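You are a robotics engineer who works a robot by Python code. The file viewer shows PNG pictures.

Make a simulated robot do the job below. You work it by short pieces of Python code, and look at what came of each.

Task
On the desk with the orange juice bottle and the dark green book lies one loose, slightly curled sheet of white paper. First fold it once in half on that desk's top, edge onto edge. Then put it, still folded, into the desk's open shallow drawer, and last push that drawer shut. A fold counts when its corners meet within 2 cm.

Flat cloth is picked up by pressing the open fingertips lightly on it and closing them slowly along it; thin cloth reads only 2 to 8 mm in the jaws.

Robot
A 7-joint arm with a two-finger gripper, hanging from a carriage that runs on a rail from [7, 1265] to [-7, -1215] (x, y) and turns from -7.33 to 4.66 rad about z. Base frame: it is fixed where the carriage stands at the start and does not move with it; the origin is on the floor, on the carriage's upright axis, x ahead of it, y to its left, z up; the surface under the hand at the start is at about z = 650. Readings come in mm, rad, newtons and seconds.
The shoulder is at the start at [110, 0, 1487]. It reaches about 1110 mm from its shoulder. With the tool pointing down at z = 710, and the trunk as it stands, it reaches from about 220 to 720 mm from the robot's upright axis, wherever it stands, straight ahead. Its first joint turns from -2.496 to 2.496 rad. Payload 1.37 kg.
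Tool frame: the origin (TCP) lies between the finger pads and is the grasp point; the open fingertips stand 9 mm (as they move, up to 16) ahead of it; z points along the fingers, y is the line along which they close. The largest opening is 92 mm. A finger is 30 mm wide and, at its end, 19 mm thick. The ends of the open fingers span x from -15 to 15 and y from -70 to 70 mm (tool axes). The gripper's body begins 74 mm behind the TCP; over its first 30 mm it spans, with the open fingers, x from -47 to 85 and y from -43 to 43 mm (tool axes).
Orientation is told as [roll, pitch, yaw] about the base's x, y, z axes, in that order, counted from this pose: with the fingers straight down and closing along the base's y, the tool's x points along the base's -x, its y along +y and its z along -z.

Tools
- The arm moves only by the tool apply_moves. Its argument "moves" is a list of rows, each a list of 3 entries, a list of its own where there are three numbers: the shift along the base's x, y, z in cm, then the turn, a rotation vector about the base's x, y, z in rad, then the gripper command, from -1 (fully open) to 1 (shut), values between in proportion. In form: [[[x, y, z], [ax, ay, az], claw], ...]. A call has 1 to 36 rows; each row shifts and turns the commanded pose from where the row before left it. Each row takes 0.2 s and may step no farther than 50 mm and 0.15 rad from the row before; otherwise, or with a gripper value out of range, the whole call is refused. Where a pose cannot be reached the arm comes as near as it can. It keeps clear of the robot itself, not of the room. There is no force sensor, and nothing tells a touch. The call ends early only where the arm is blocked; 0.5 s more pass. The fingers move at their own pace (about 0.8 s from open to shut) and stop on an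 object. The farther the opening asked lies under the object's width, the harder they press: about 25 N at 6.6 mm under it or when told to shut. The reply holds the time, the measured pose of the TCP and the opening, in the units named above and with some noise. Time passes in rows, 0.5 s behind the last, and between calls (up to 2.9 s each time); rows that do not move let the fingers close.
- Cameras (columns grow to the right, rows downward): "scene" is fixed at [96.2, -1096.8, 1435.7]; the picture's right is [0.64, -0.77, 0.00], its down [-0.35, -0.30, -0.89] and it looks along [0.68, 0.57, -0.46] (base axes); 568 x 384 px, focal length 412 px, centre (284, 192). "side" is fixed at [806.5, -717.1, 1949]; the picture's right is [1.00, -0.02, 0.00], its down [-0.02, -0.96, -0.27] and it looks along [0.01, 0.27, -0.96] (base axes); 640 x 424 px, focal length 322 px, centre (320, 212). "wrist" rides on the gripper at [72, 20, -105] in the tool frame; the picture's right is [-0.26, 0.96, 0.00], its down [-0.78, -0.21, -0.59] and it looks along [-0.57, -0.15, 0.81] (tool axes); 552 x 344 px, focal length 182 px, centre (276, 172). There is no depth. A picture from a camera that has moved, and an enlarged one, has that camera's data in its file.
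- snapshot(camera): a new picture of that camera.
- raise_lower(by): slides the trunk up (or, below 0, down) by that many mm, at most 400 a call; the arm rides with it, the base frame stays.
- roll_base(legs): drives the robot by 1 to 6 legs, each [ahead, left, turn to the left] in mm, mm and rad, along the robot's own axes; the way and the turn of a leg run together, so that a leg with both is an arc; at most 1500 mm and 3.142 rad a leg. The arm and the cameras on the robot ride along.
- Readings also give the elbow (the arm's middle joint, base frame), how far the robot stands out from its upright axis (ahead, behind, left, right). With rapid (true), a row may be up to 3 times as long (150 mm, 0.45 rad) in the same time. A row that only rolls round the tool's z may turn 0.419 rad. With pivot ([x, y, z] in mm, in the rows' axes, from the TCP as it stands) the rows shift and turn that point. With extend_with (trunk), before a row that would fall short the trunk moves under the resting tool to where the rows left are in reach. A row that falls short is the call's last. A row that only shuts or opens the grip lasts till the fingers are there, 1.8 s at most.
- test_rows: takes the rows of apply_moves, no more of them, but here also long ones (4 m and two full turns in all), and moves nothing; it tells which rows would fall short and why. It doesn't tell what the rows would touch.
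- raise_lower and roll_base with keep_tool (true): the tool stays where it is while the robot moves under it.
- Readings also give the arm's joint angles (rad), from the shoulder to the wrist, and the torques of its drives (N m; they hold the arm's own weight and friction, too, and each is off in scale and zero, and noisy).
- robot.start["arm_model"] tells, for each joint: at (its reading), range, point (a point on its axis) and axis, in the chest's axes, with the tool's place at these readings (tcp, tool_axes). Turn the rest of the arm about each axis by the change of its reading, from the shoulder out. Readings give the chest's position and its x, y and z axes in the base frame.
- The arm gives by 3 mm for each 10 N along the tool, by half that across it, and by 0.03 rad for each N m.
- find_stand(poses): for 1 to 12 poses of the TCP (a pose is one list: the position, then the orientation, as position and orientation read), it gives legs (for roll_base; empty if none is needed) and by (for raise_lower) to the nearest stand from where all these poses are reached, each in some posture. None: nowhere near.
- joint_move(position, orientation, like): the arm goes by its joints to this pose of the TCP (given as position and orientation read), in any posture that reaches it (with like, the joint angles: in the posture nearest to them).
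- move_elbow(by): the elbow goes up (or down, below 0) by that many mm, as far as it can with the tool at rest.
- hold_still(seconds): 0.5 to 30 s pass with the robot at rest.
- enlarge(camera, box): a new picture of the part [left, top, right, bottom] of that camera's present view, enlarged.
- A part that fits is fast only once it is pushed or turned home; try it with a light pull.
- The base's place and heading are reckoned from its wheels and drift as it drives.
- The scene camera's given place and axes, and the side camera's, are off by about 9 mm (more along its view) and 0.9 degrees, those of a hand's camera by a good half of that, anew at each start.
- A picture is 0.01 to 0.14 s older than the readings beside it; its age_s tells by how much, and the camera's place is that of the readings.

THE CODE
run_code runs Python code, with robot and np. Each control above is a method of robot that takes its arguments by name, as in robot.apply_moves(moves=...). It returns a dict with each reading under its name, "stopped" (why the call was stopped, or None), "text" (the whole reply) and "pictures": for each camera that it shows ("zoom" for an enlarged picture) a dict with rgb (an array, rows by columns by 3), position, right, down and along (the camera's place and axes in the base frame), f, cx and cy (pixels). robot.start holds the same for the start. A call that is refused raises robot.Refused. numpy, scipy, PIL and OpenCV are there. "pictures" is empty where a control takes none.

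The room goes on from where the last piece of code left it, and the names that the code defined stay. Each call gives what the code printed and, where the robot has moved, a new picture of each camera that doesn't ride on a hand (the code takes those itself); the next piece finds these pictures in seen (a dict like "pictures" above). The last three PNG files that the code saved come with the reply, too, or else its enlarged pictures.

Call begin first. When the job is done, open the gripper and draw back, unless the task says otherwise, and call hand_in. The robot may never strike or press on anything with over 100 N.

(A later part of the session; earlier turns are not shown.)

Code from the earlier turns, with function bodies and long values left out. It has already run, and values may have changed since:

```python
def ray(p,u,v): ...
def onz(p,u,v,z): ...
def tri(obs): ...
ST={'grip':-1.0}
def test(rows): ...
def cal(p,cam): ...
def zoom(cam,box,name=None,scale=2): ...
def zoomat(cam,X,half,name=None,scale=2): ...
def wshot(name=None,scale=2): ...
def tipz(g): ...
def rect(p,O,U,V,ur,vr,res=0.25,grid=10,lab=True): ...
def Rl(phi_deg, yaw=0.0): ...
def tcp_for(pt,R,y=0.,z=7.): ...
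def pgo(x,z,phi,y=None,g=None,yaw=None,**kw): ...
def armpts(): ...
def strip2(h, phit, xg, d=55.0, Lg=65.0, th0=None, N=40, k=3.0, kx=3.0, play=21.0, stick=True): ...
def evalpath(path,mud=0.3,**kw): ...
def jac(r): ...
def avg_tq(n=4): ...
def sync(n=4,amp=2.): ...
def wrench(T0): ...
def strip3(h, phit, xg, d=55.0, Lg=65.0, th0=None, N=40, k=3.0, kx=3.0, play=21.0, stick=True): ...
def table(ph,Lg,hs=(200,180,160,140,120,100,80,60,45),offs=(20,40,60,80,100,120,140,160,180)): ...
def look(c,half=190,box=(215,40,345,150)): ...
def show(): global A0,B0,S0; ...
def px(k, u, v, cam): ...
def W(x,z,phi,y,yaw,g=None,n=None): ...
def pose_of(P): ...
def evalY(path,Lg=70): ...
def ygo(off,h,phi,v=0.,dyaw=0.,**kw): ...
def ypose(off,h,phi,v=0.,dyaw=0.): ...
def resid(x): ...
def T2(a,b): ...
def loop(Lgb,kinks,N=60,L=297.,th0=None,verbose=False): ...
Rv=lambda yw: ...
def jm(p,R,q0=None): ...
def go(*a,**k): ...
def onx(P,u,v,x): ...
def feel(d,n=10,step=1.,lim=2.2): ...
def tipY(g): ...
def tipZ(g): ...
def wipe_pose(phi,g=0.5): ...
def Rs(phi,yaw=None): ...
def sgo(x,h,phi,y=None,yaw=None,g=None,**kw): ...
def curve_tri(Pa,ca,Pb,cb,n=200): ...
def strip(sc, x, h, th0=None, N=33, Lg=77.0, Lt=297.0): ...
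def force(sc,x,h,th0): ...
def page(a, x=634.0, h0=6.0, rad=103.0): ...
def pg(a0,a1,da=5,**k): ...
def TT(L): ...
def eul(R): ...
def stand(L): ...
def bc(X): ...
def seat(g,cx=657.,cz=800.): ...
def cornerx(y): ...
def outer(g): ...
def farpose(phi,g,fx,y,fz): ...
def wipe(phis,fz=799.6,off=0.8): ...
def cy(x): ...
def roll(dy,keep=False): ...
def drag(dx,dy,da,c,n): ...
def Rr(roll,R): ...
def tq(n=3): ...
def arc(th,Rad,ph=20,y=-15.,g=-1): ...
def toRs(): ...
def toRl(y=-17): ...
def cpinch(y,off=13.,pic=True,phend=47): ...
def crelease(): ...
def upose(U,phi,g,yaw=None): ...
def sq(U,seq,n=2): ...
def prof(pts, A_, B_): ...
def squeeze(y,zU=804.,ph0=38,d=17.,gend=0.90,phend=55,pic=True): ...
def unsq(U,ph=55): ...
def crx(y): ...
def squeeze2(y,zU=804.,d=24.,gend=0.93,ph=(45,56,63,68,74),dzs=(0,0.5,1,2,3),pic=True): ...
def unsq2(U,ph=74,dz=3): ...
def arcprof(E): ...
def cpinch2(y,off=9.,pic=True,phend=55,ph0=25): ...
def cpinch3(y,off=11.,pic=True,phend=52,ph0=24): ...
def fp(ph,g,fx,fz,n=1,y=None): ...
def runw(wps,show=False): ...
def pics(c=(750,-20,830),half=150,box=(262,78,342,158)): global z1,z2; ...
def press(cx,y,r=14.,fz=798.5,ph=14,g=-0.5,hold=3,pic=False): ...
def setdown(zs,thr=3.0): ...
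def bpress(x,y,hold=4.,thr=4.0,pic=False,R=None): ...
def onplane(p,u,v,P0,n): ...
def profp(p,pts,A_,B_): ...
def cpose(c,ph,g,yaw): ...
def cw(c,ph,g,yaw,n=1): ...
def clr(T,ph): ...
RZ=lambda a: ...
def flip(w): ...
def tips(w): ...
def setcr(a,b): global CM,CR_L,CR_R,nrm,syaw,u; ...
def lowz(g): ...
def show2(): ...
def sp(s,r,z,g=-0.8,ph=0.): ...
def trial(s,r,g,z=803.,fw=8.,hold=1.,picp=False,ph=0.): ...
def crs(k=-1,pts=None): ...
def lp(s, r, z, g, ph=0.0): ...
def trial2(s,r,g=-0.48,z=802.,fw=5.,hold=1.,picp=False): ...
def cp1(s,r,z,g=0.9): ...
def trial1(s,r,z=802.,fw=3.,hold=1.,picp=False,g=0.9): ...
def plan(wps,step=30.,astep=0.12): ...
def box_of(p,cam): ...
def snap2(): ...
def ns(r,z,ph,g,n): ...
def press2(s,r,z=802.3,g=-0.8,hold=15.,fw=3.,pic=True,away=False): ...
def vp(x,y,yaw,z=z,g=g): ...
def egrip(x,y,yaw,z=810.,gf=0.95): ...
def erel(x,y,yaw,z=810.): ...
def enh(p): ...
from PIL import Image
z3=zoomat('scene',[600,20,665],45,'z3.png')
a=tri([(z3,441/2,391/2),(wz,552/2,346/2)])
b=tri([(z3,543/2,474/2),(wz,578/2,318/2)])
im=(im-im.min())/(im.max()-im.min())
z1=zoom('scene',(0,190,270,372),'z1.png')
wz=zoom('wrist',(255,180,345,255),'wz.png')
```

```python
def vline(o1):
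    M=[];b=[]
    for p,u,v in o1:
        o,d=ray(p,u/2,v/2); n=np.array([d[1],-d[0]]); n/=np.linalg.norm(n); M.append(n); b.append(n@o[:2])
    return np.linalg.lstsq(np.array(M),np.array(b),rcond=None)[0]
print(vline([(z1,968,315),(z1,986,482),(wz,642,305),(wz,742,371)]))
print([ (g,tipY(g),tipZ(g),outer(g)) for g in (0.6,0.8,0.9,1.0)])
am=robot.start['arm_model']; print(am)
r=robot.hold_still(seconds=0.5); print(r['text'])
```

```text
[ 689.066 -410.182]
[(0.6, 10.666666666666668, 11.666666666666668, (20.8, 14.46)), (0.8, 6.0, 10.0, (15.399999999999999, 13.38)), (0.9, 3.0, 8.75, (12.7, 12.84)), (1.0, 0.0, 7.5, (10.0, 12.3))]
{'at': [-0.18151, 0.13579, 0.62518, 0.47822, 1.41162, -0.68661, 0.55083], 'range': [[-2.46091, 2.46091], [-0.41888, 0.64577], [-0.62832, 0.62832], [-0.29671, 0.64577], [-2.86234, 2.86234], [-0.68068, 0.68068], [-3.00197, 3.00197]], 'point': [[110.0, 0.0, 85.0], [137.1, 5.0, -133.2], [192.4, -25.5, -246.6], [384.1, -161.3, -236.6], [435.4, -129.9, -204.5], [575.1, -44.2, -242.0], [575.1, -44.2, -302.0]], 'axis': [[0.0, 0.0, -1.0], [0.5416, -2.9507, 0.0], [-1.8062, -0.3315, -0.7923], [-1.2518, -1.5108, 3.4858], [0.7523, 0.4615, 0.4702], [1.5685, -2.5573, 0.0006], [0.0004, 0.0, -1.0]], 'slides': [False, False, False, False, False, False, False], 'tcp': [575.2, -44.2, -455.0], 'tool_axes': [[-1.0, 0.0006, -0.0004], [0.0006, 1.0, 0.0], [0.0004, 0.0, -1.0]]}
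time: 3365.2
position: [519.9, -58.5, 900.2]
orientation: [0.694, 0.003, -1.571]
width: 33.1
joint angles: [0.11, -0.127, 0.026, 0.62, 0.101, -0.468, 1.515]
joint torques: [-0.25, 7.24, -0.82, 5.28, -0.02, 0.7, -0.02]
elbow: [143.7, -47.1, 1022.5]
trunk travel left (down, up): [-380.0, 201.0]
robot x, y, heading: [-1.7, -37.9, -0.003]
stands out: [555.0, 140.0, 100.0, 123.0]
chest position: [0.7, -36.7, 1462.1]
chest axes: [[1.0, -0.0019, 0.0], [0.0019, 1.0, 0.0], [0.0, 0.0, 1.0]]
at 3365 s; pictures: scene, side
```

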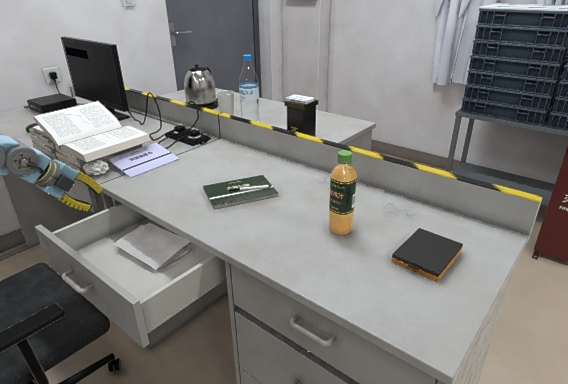

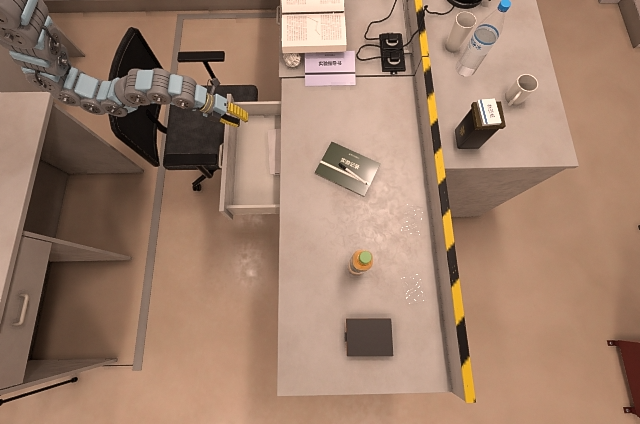

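```python
wps=[cw((470,-60,880),25,0.9,0,6),cw((398,-60,860),20,0.9,0,6)]
print(test(plan(wps)))
runw(wps,show=True)
print(test(plan([cw((398,-60,745),20,0.9,0,4),cw((570,-60,745),20,0.9,0,8)])))
```

```text
would fall short: row 5, 6, 7, 8, 9, 10, 11, 12 (row 5: joint 3, 4 at its end (1 is at the shoulder); short by 10.0 mm and 0.035 rad; the last pose is in reach with the trunk moved by 50.0 mm; with extend_with the robot looks for a place from which the rows are in reach)
would fall short: row 5, 6, 7, 8, 9, 10, 11, 12 (row 5: joint 3, 4 at its end (1 is at the shoulder); short by 10.0 mm and 0.035 rad; the last pose is in reach with the trunk moved by 50.0 mm; with extend_with the robot looks for a place from which the rows are in reach)
Traceback (most recent call last):
  File "code436", line 3, in <module>
    runw(wps,show=True)
    ~~~~^^^^^^^^^^^^^^^
  File "code288", line 7, in runw
    if not t.startswith('every'): print(t); raise RuntimeError
                                            ^^^^^^^^^^^^^^^^^^
RuntimeError
at 3365 s; pictures: scene, side
```

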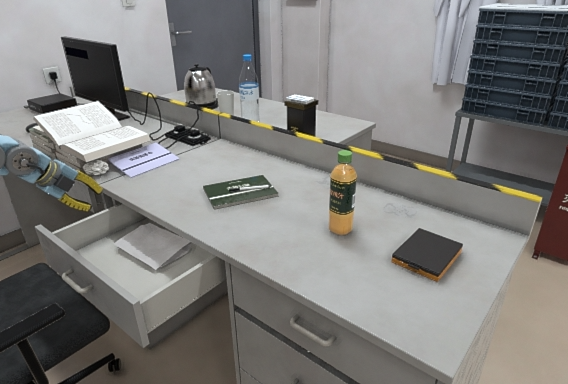

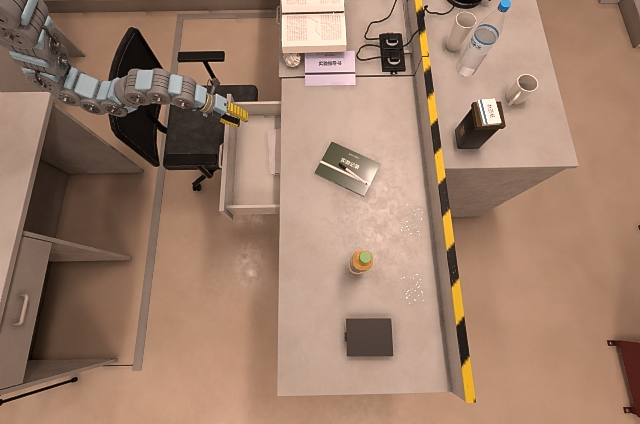

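```python
for ph in (20,25,30):
  for zz in (800,815):
    wps=[cw((500,-60,830),35,0.9,0,4),cw((440,-60,zz),ph,0.9,0,4),cw((398,-60,zz),ph,0.9,0,3),cw((398,-60,745),ph,0.9,0,3),cw((570,-60,745),ph,0.9,0,8)]
    print(ph,zz,test(plan(wps))[:330])
```

```text
20 800 every row is in reach
20 815 every row is in reach
25 800 every row is in reach
25 815 every row is in reach
30 800 every row is in reach
30 815 every row is in reach
at 3365 s; pictures: scene, side
```

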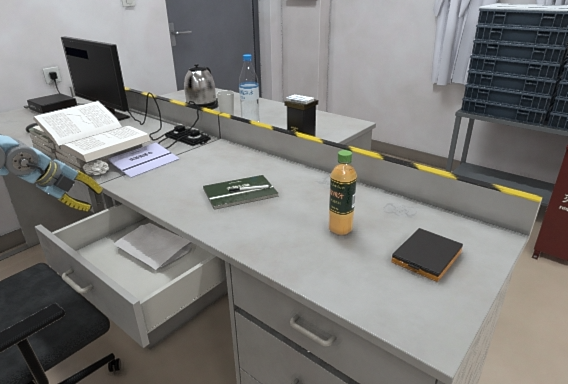

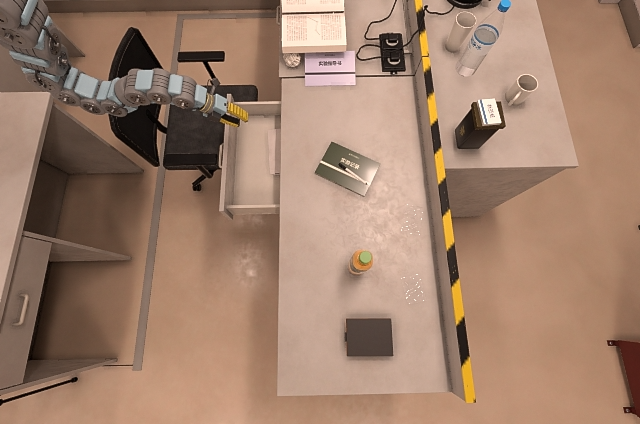

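```python
runw([cw((500,-80,835),33,0.9,0,6),cw((440,-100,812),22,0.9,0,6)],show=True)
runw([cw((394,-105,812),20,0.9,0,5)],show=True)
```

```text
t 3368.0 p [437.8, -98.3, 819.6] o [0.384, -0.001, -1.572] w 5.0 q [0.281, -0.138, 0.075, 0.6, 0.209, -0.534, 1.424] elb [119.6, -64.6, 1017.8] stopped None
t 3369.4 p [390.9, -104.7, 821.9] o [0.352, 0.0, -1.572] w 5.0 q [0.389, -0.173, 0.099, 0.627, 0.264, -0.543, 1.372] elb [83.4, -58.8, 1023.3] stopped None
at 3369 s; pictures: scene, side
```

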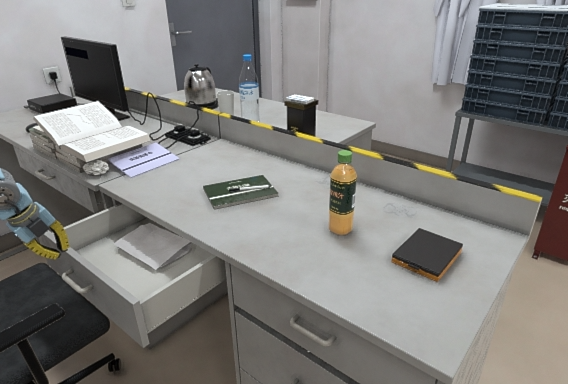

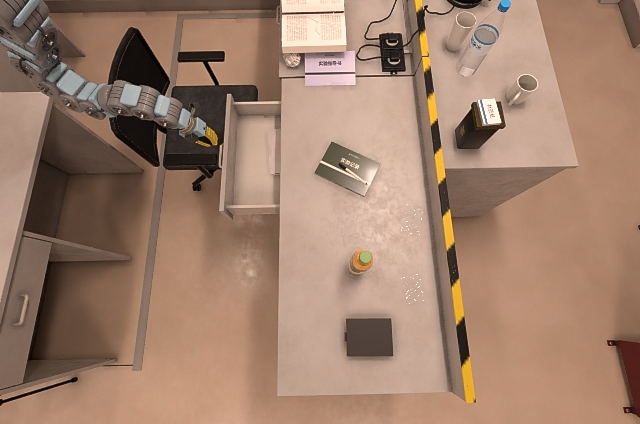

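```python
runw([cw((394,-105,745),20,0.9,0,8)],show=True)
t0=tq(2); print(t0)
runw([cw((408,-105,745),20,0.9,0,4),cw((424,-105,745),20,0.9,0,10)],show=True); print(tq(2))
runw([cw((455,-105,745),20,0.9,0,14)],show=True); print(tq(2))
z1=zoom('scene',(0,190,270,372),'z1.png'); z2=zoom('side',(170,85,340,225),'z2.png')
```

```text
t 3371.5 p [392.6, -102.9, 754.2] o [0.35, -0.001, -1.571] w 5.0 q [0.297, -0.161, 0.094, 0.552, 0.234, -0.457, 1.382] elb [81.1, -64.0, 1004.1] stopped None
[ 0.04   4.92  -0.22   4.85   0.095  0.36  -0.045]
t 3375.5 p [418.0, -103.8, 753.0] o [0.345, 0.001, -1.575] w 4.3 q [0.264, -0.136, 0.073, 0.539, 0.201, -0.466, 1.391] elb [108.2, -63.7, 997.9] stopped None
[-0.58  10.255 -1.73   6.24   0.705  1.735 -0.12 ]
t 3379.6 p [447.8, -105.1, 753.4] o [0.343, 0.001, -1.575] w 4.8 q [0.225, -0.108, 0.068, 0.522, 0.183, -0.473, 1.415] elb [136.6, -68.6, 996.1] stopped None
[-0.56  12.415 -1.455  7.765  0.54   2.11  -0.105]
at 3381 s; pictures: scene, side, z1.png, z2.png
```

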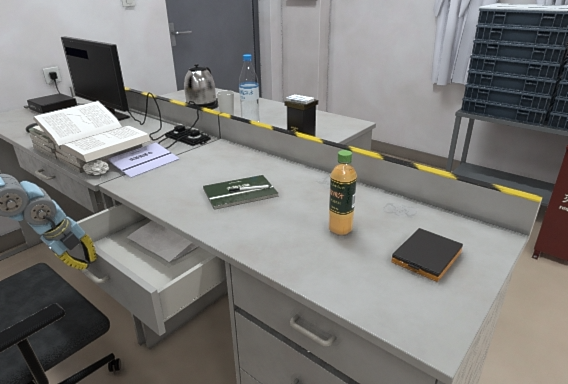

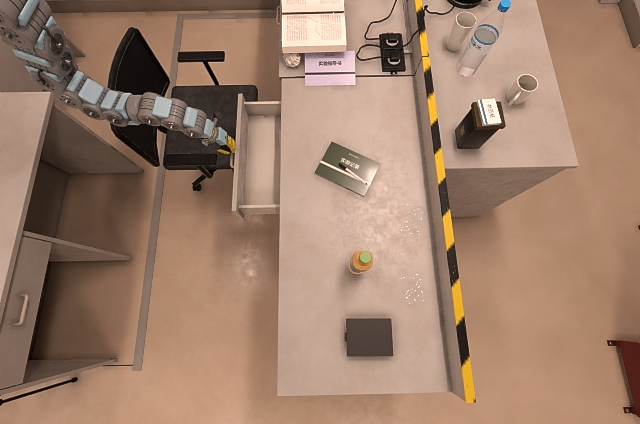

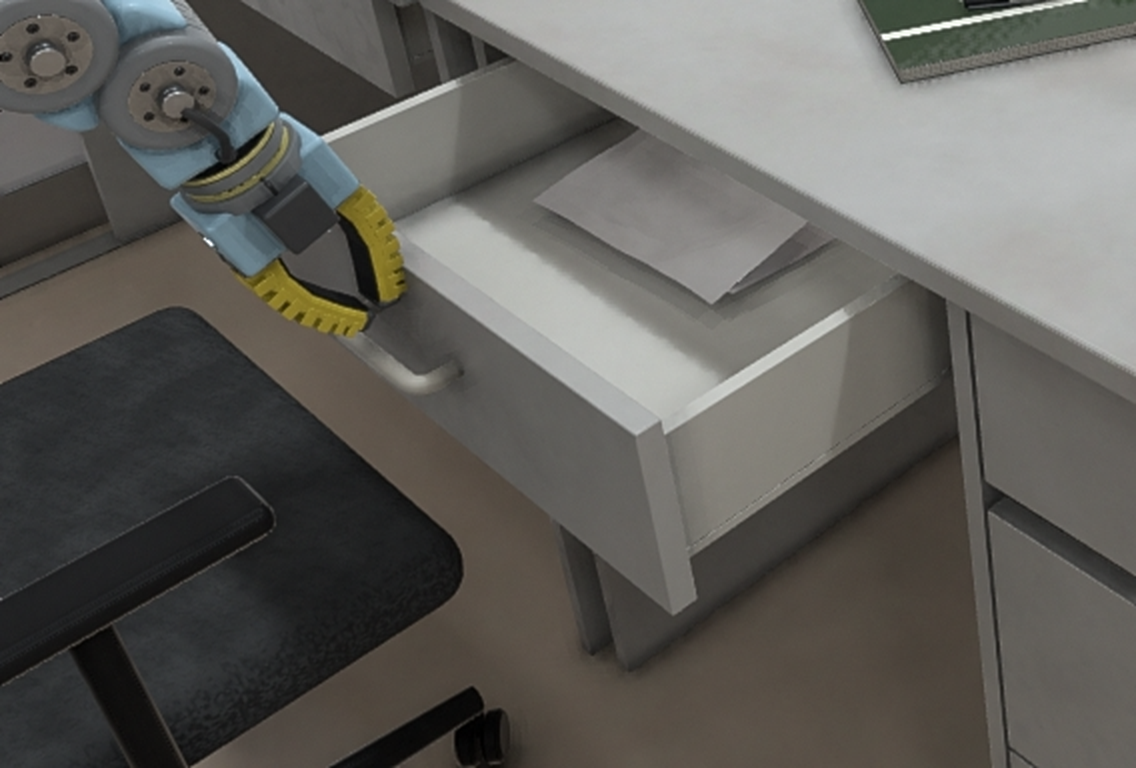

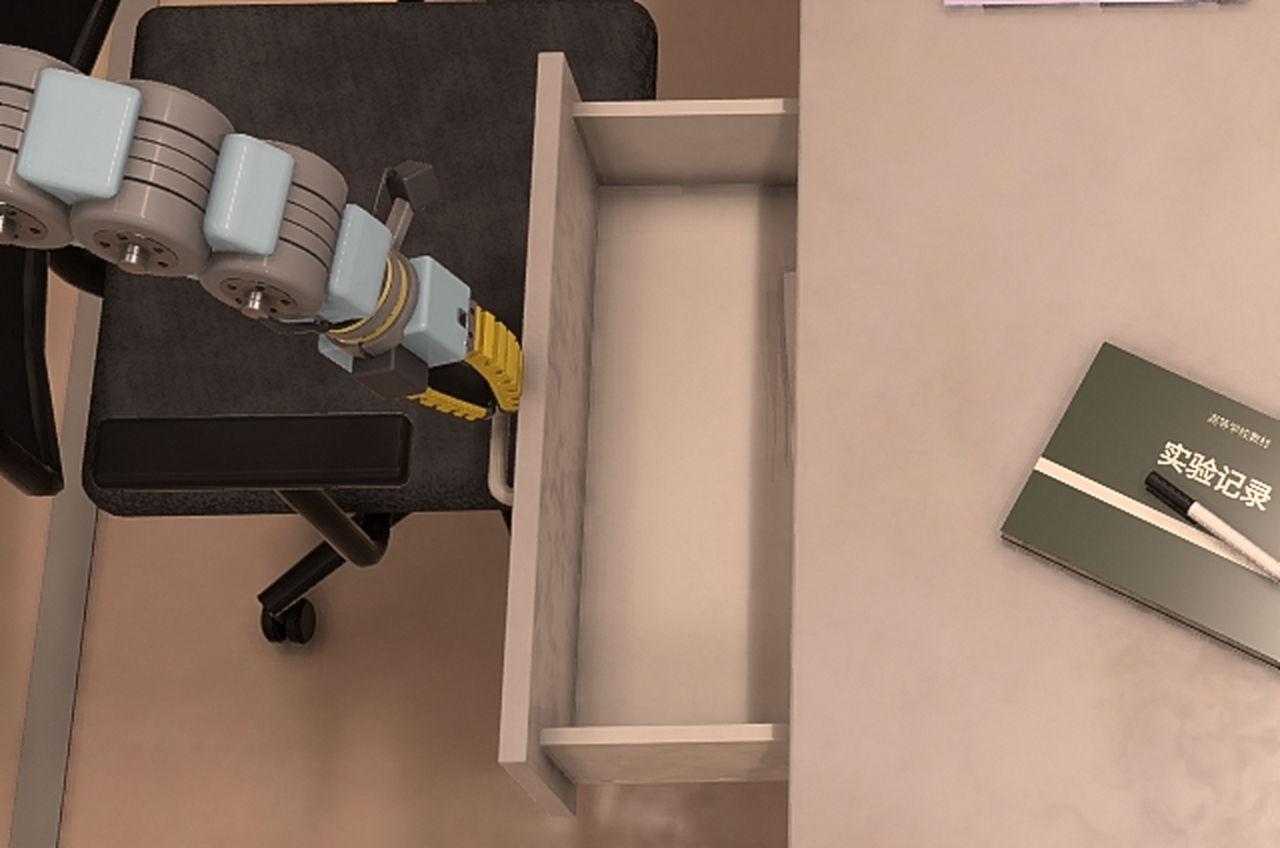

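```python
runw([cw((458,-105,745),20,0.9,0,2),cw((505,-105,745),22,0.9,0,16),cw((508,-105,745),22,0.9,0,2)],show=True); print(tq(2))
z3=zoomat('scene',[700,-70,665],110,'z3.png')
runw([cw((511,-105,745),22,0.9,0,2),cw((557,-105,745),25,0.9,0,16),cw((560,-105,745),25,0.9,0,2)],show=True); print(tq(2))
z1=zoom('scene',(0,190,270,372),'z1.png'); z2=zoom('side',(170,85,340,225),'z2.png')
```

```text
t 3384.9 p [502.1, -102.9, 752.6] o [0.376, -0.001, -1.58] w 4.2 q [0.188, -0.065, 0.044, 0.485, 0.145, -0.457, 1.421] elb [186.5, -70.7, 992.4] stopped None
[-0.725 17.8   -1.915 11.7    0.65   3.23  -0.085]
t 3390.2 p [551.7, -103.2, 752.5] o [0.432, -0.002, -1.573] w 4.2 q [0.157, -0.028, 0.042, 0.449, 0.141, -0.428, 1.428] elb [220.8, -72.0, 991.7] stopped None
[-1.045 19.035 -2.45  11.86   0.78   3.07  -0.145]
at 3391 s; pictures: scene, side, z3.png, z1.png, z2.png
```

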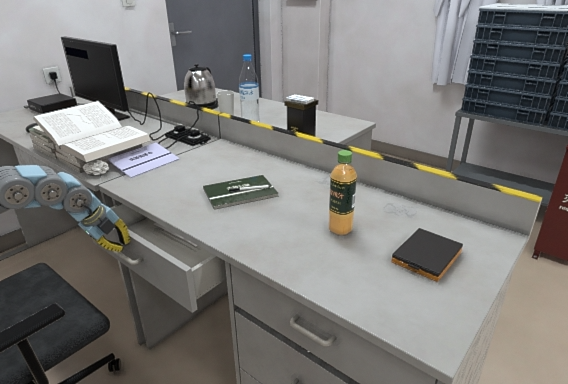

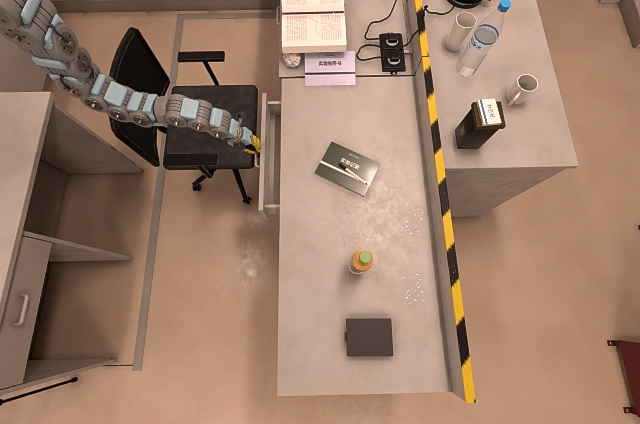

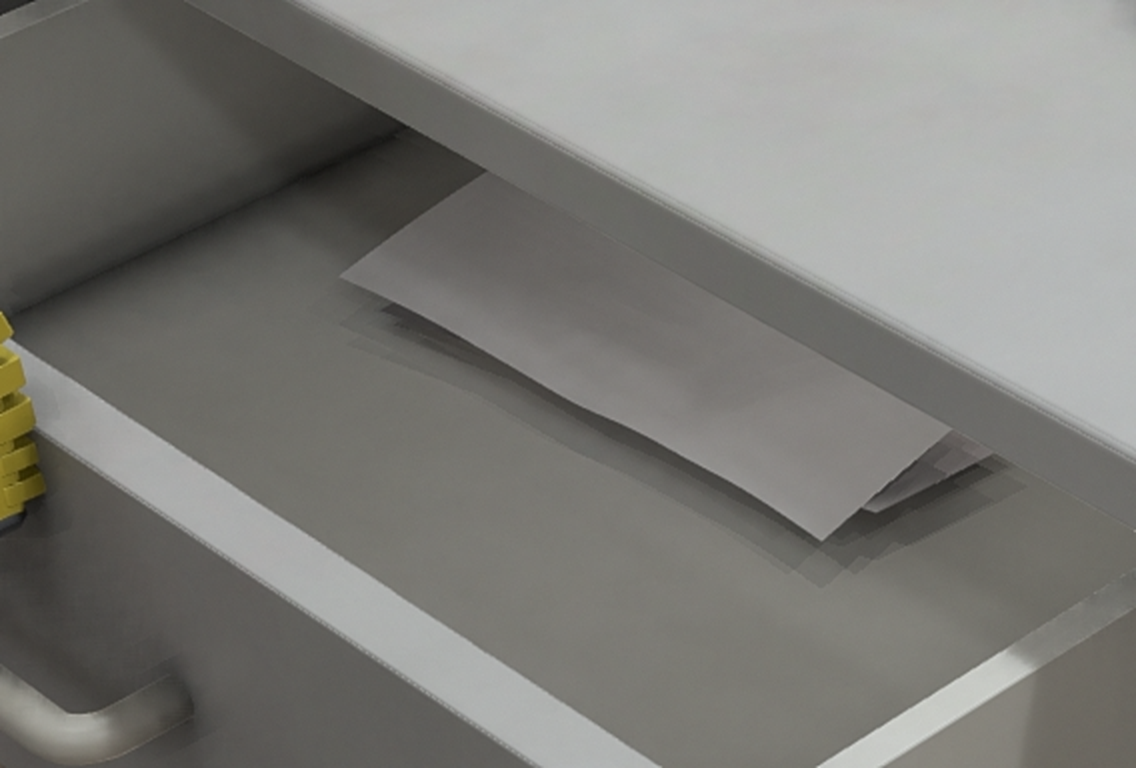

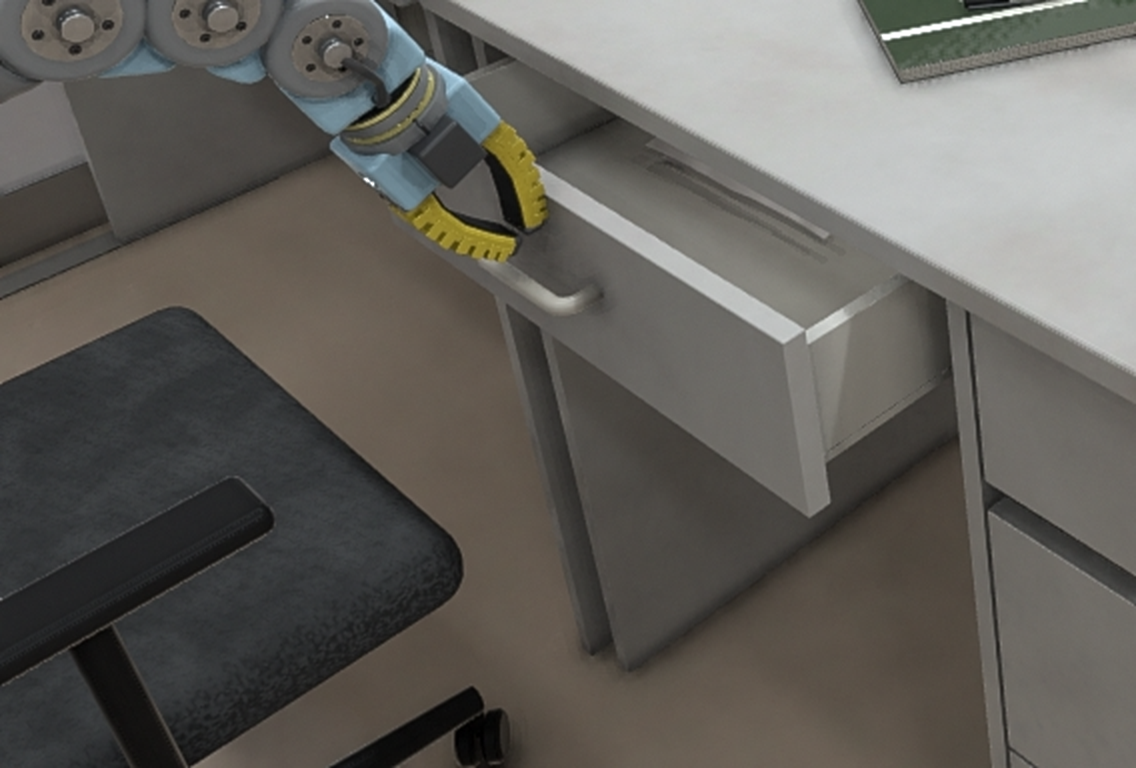

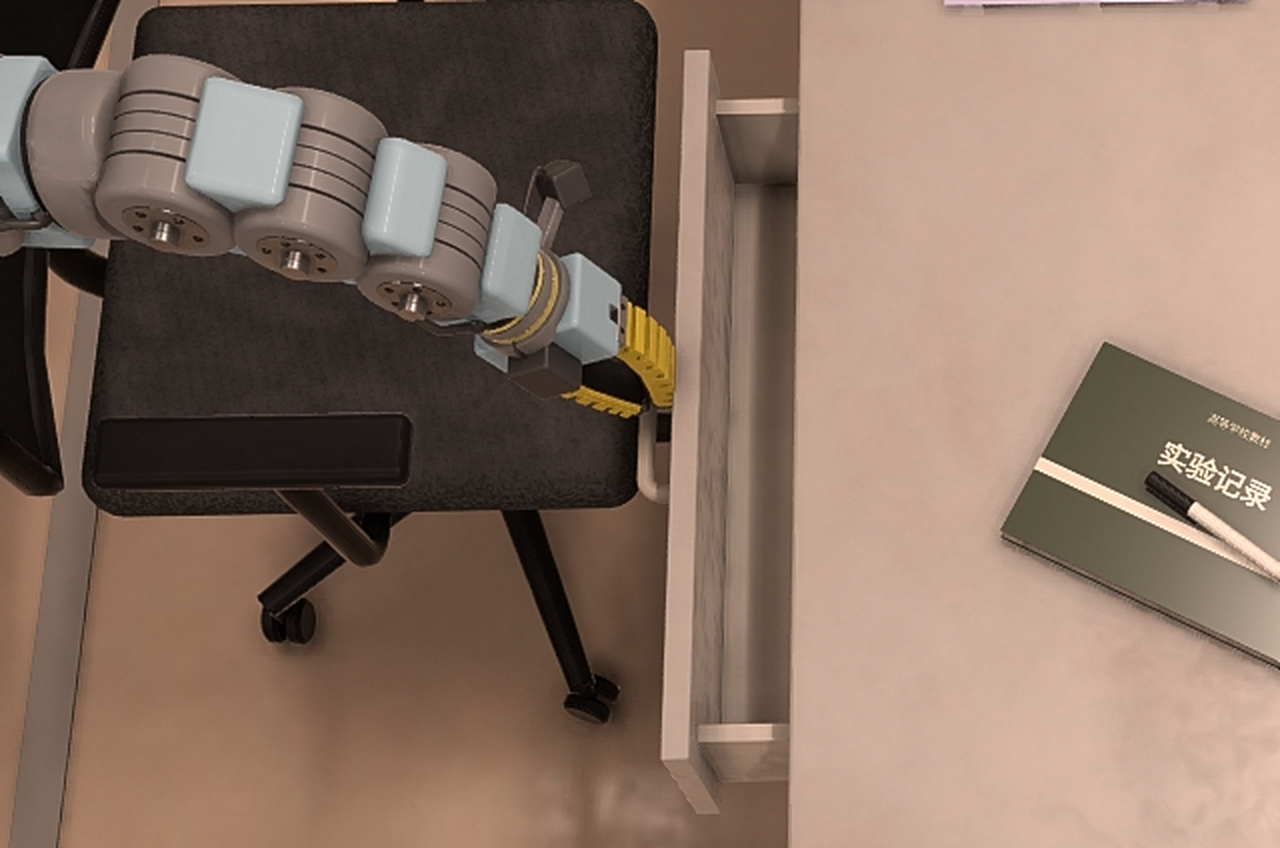

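```python
runw([cw((535,-108,748),25,0.9,0,5),cw((510,-110,745),32,0.9,0,5)],show=True)
P=TT([((783,344),(661,757)),((558,308),(645,492))])
print(test(plan([cw((510,-110,693),36,0.9,0,4),cw((660,-110,693),45,0.9,0,8)])))
```

```text
t 3393.7 p [504.7, -107.9, 753.4] o [0.561, 0.006, -1.572] w 4.8 q [0.223, -0.093, 0.063, 0.482, 0.234, -0.365, 1.368] elb [149.5, -70.8, 982.7] stopped None
[[ 573.8 -372.   766.7    1.4]
 [ 545.6 -163.7  710.2    1.8]]
every row is in reach
at 3394 s; pictures: scene, side
```

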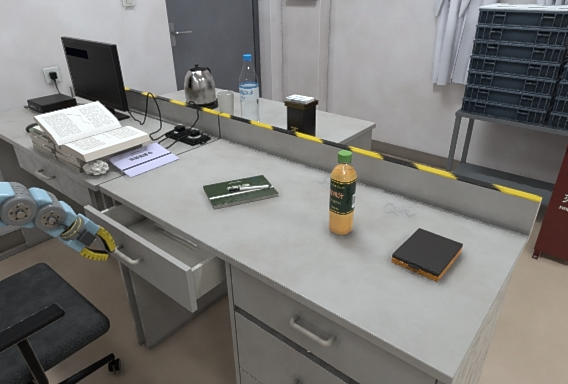

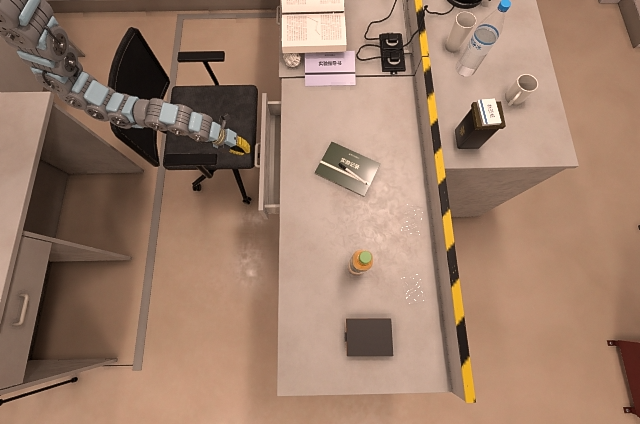

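```python
runw([cw((508,-110,692),38,0.9,0,8)],show=True); print(tq(2))
runw([cw((520,-110,692),40,0.9,0,4),cw((532,-110,692),40,0.9,0,6),cw((577,-110,692),42,0.9,0,18),cw((580,-110,692),42,0.9,0,2)],show=True); print(tq(2))
z1=zoom('scene',(60,190,270,332),'z1.png'); z2=zoom('side',(170,85,340,225),'z2.png'); w=wshot('w.png')
```

```text
t 3395.8 p [501.9, -108.4, 699.4] o [0.657, 0.001, -1.569] w 4.8 q [0.187, -0.087, 0.068, 0.405, 0.304, -0.239, 1.297] elb [132.6, -72.7, 970.1] stopped None
[ 0.075  7.43   0.14   5.175  0.195  0.665 -0.055]
t 3403.1 p [571.4, -108.9, 697.5] o [0.729, 0.003, -1.568] w 4.6 q [0.131, -0.03, 0.065, 0.347, 0.328, -0.197, 1.29] elb [192.6, -78.4, 964.9] stopped None
[-0.265 18.23  -0.215 10.755  0.355  2.815 -0.03 ]
at 3404 s; pictures: scene, side, z1.png, z2.png, w.png
```

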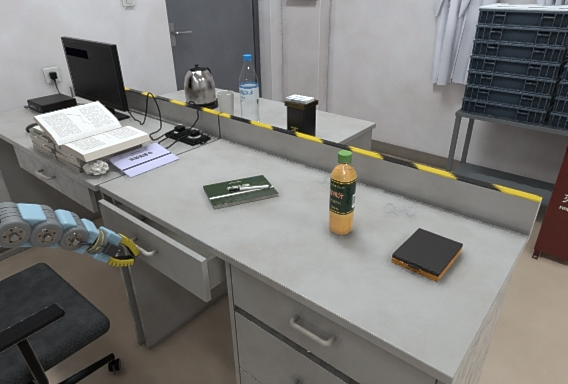

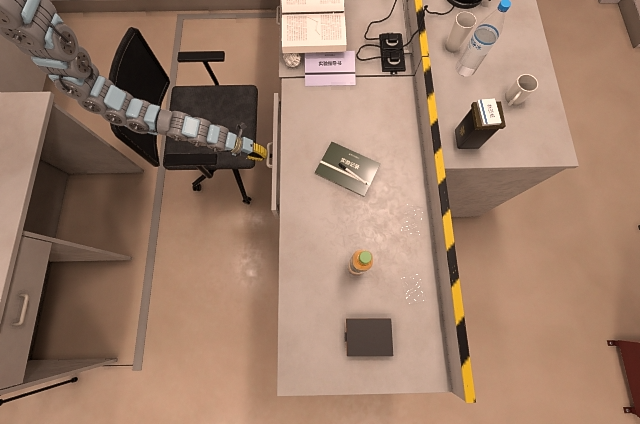

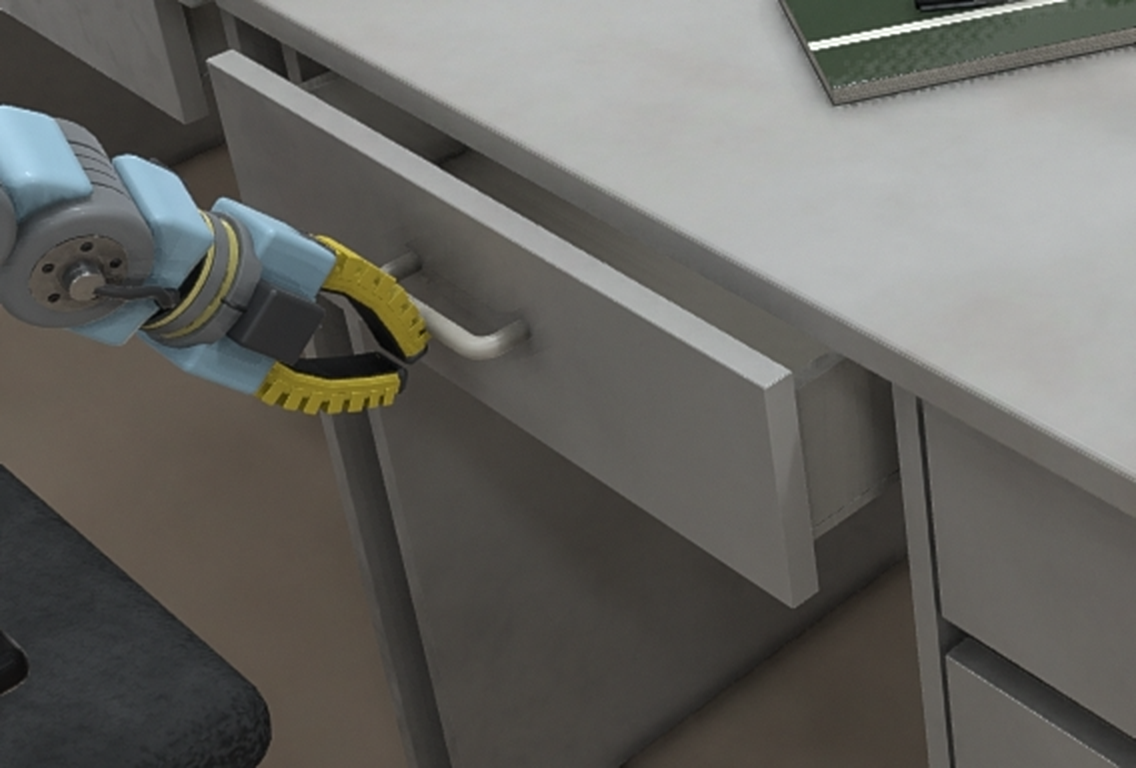

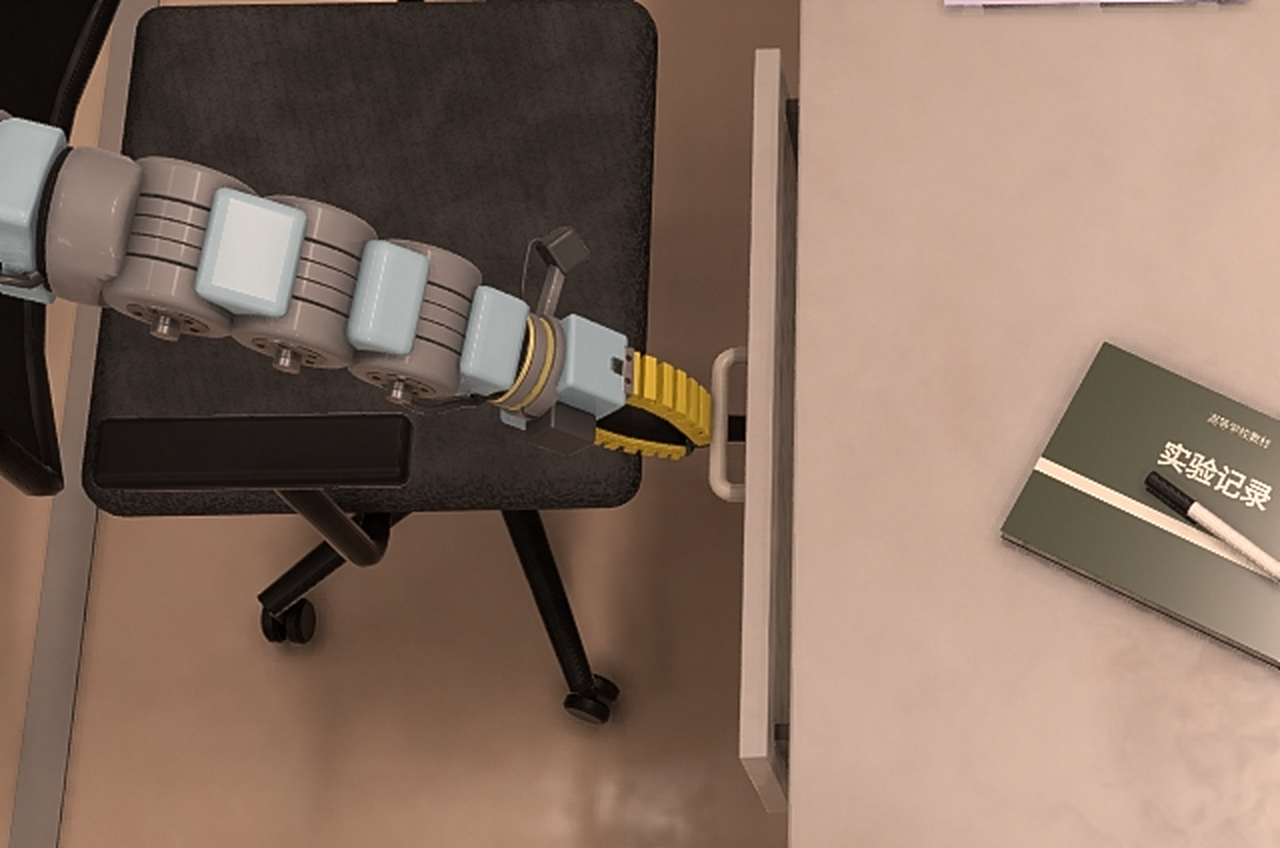

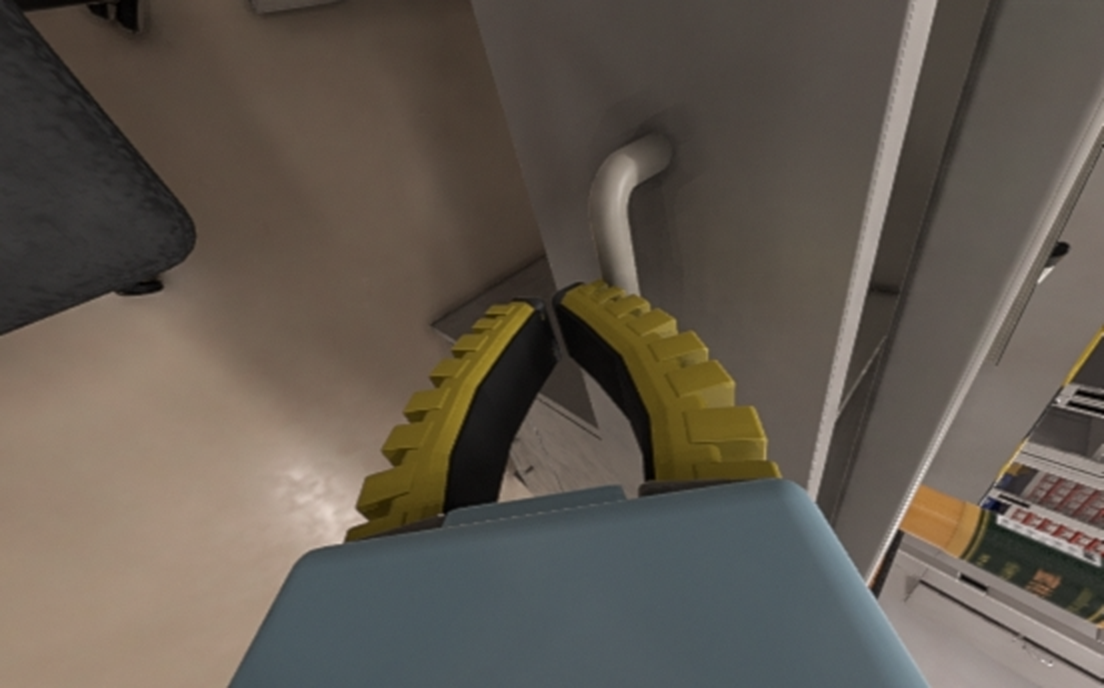

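```python
runw([cw((582,-110,692),42,0.9,0,2),cw((606,-110,692),42,0.9,0,12),cw((608,-110,692),42,0.9,0,2)],show=True); tb=tq(2); print(tb)
x=608
while x<656:
    x+=3
    wp=cw((x,-110,692),42,0.9,0,3)
    runw([wp]); t=tq(1)
    print(x,(ST['p']-wp[0]).round(1),t.round(1))
    if t[1]>tb[1]+11 or ST['p'][0]-wp[0][0]<-6: break
z1=zoom('scene',(60,190,270,332),'z1.png'); z2=zoom('side',(170,85,340,225),'z2.png'); w=wshot('w.png')
```

```text
t 3407.4 p [598.5, -109.6, 698.5] o [0.728, 0.001, -1.567] w 4.6 q [0.127, -0.002, 0.056, 0.325, 0.318, -0.194, 1.279] elb [219.6, -79.1, 968.9] stopped None
[ 0.03  19.695  0.245 11.09   0.23   2.97  -0.02 ]
611 [-2.5  1.6  1.1] [-0.4 19.1 -1.  10.8  0.4  2.6 -0. ]
614 [-4.1  0.5  0.4] [-0.6 19.1 -1.4 10.   0.4  2.4 -0.1]
617 [-3.5  1.7  0.6] [-0.7 18.6 -1.3  9.1  0.4  2.2 -0.1]
620 [-4.5  0.2  0.2] [-0.1 18.5 -0.2  9.   0.3  2.3 -0. ]
623 [-3.9  0.5 -0.2] [ 0.2 17.8 -0.   8.6  0.3  2.2 -0. ]
626 [-4.5  1.3  0.4] [-0.8 21.5 -1.9 12.6  0.5  3.1 -0. ]
629 [-3.4  0.1 -0.6] [-0.9 22.5 -1.8 13.7  0.5  3.4 -0.1]
632 [-3.   0.7 -1.5] [-0.4 22.4 -0.6 12.4  0.4  3.4 -0. ]
635 [-2.   0.5 -0.2] [-0.2 19.5 -0.4 10.6  0.4  2.6 -0. ]
638 [-2.1 -0.6  0.5] [-0.3 22.3 -0.7 12.4  0.4  3.4 -0. ]
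641 [-2.1  1.7 -1.1] [-0.3 21.5 -0.8 12.   0.4  3.1 -0.1]
644 [-3.4  0.   1.2] [-1.  20.7 -2.2 11.   0.6  2.6 -0.1]
647 [-2.6  0.8  0.5] [-1.1 20.6 -2.3 10.   0.5  2.4 -0.1]
650 [-4.   0.7 -0.3] [-1.  19.7 -2.2  9.9  0.5  2.2 -0. ]
653 [-2.5  0.4 -0.1] [-0.5 21.2 -1.2 10.3  0.4  2.7 -0. ]
656 [-2.8  0.6 -0. ] [-0.6 22.  -1.4 11.8  0.4  2.9 -0. ]
at 3430 s; pictures: scene, side, z1.png, z2.png, w.png
```

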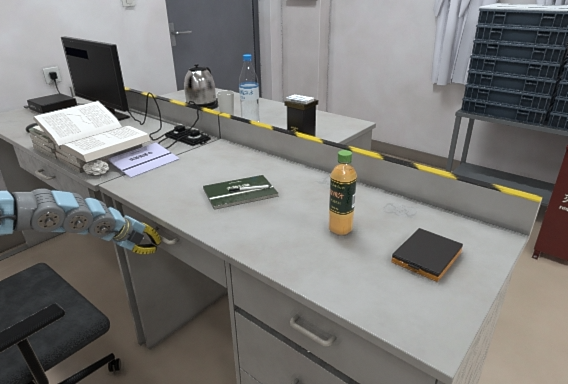

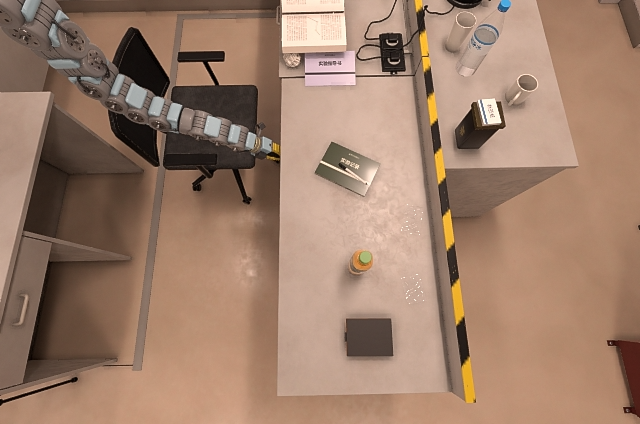

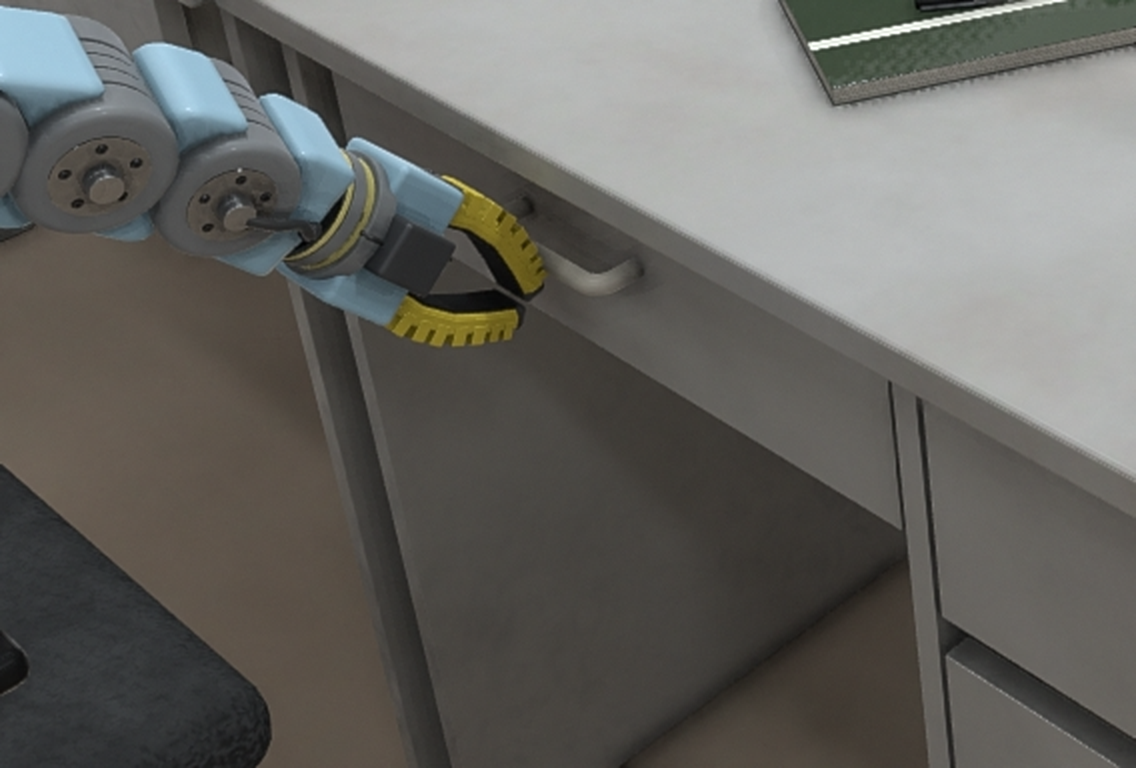

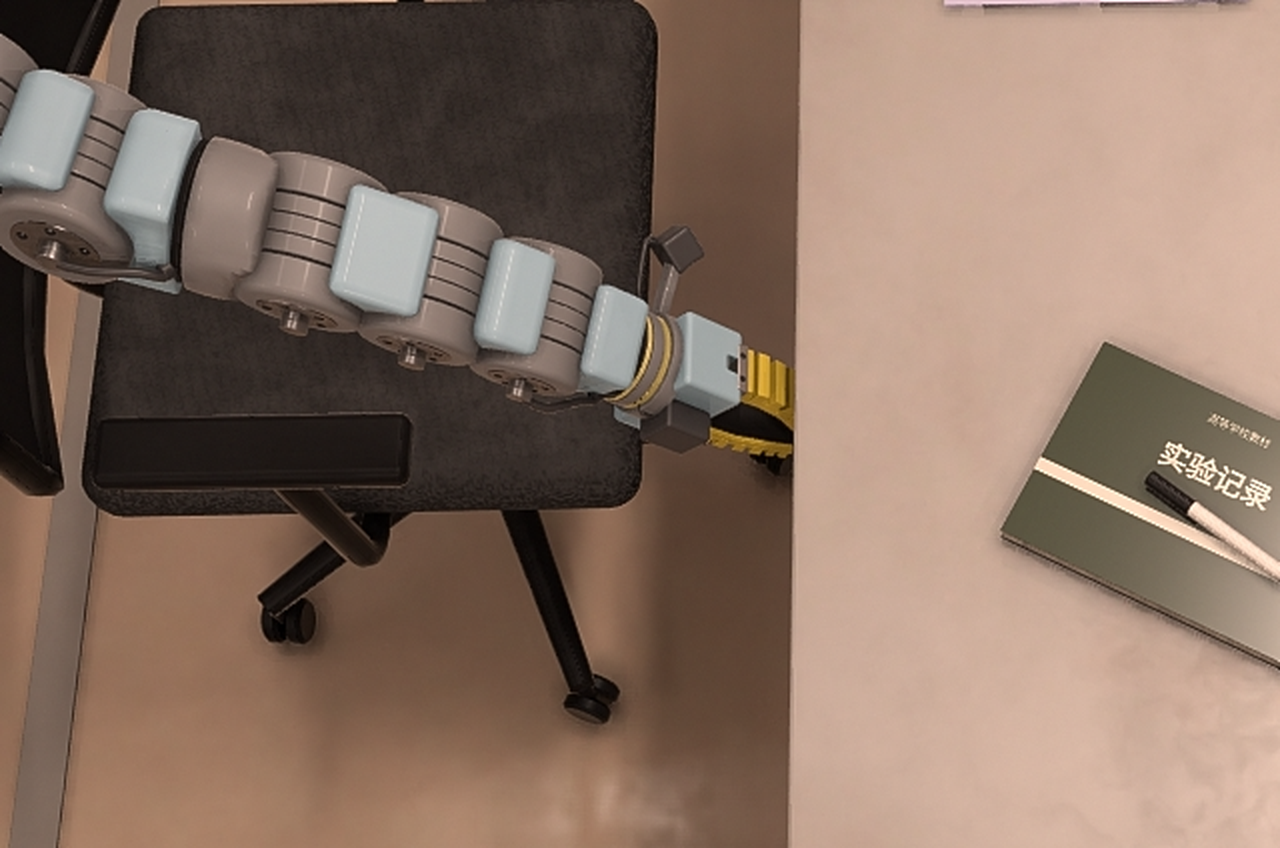

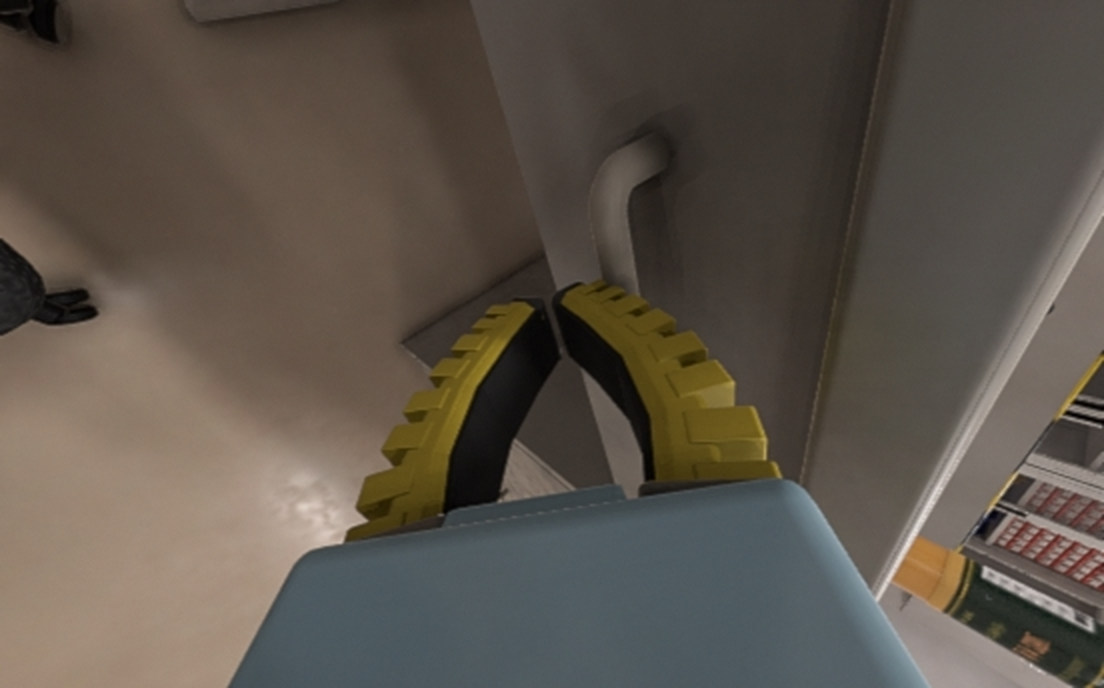

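```python
while x<668:
    x+=2
    wp=cw((x,-110,692),42,0.9,0,3)
    runw([wp]); t=tq(1)
    print(x,(ST['p']-wp[0]).round(1),t.round(1),ST.get('w'))
    if t[1]>28.5 or ST['p'][0]-wp[0][0]<-7: break
z1=zoom('scene',(60,190,270,332),'z1.png'); w=wshot('w.png')
```

```text
658 [-2.3  0.3  0.7] [-0.6 23.2 -1.4 12.6  0.4  3.3 -0. ] None
660 [-4.1  0.5  0.4] [-0.5 23.8 -1.2 12.6  0.5  3.4 -0. ] None
662 [-4.8  0.9 -0.7] [-1.2 29.7 -2.9 15.6  0.6  4.6 -0.1] None
at 3434 s; pictures: scene, side, z1.png, w.png
```

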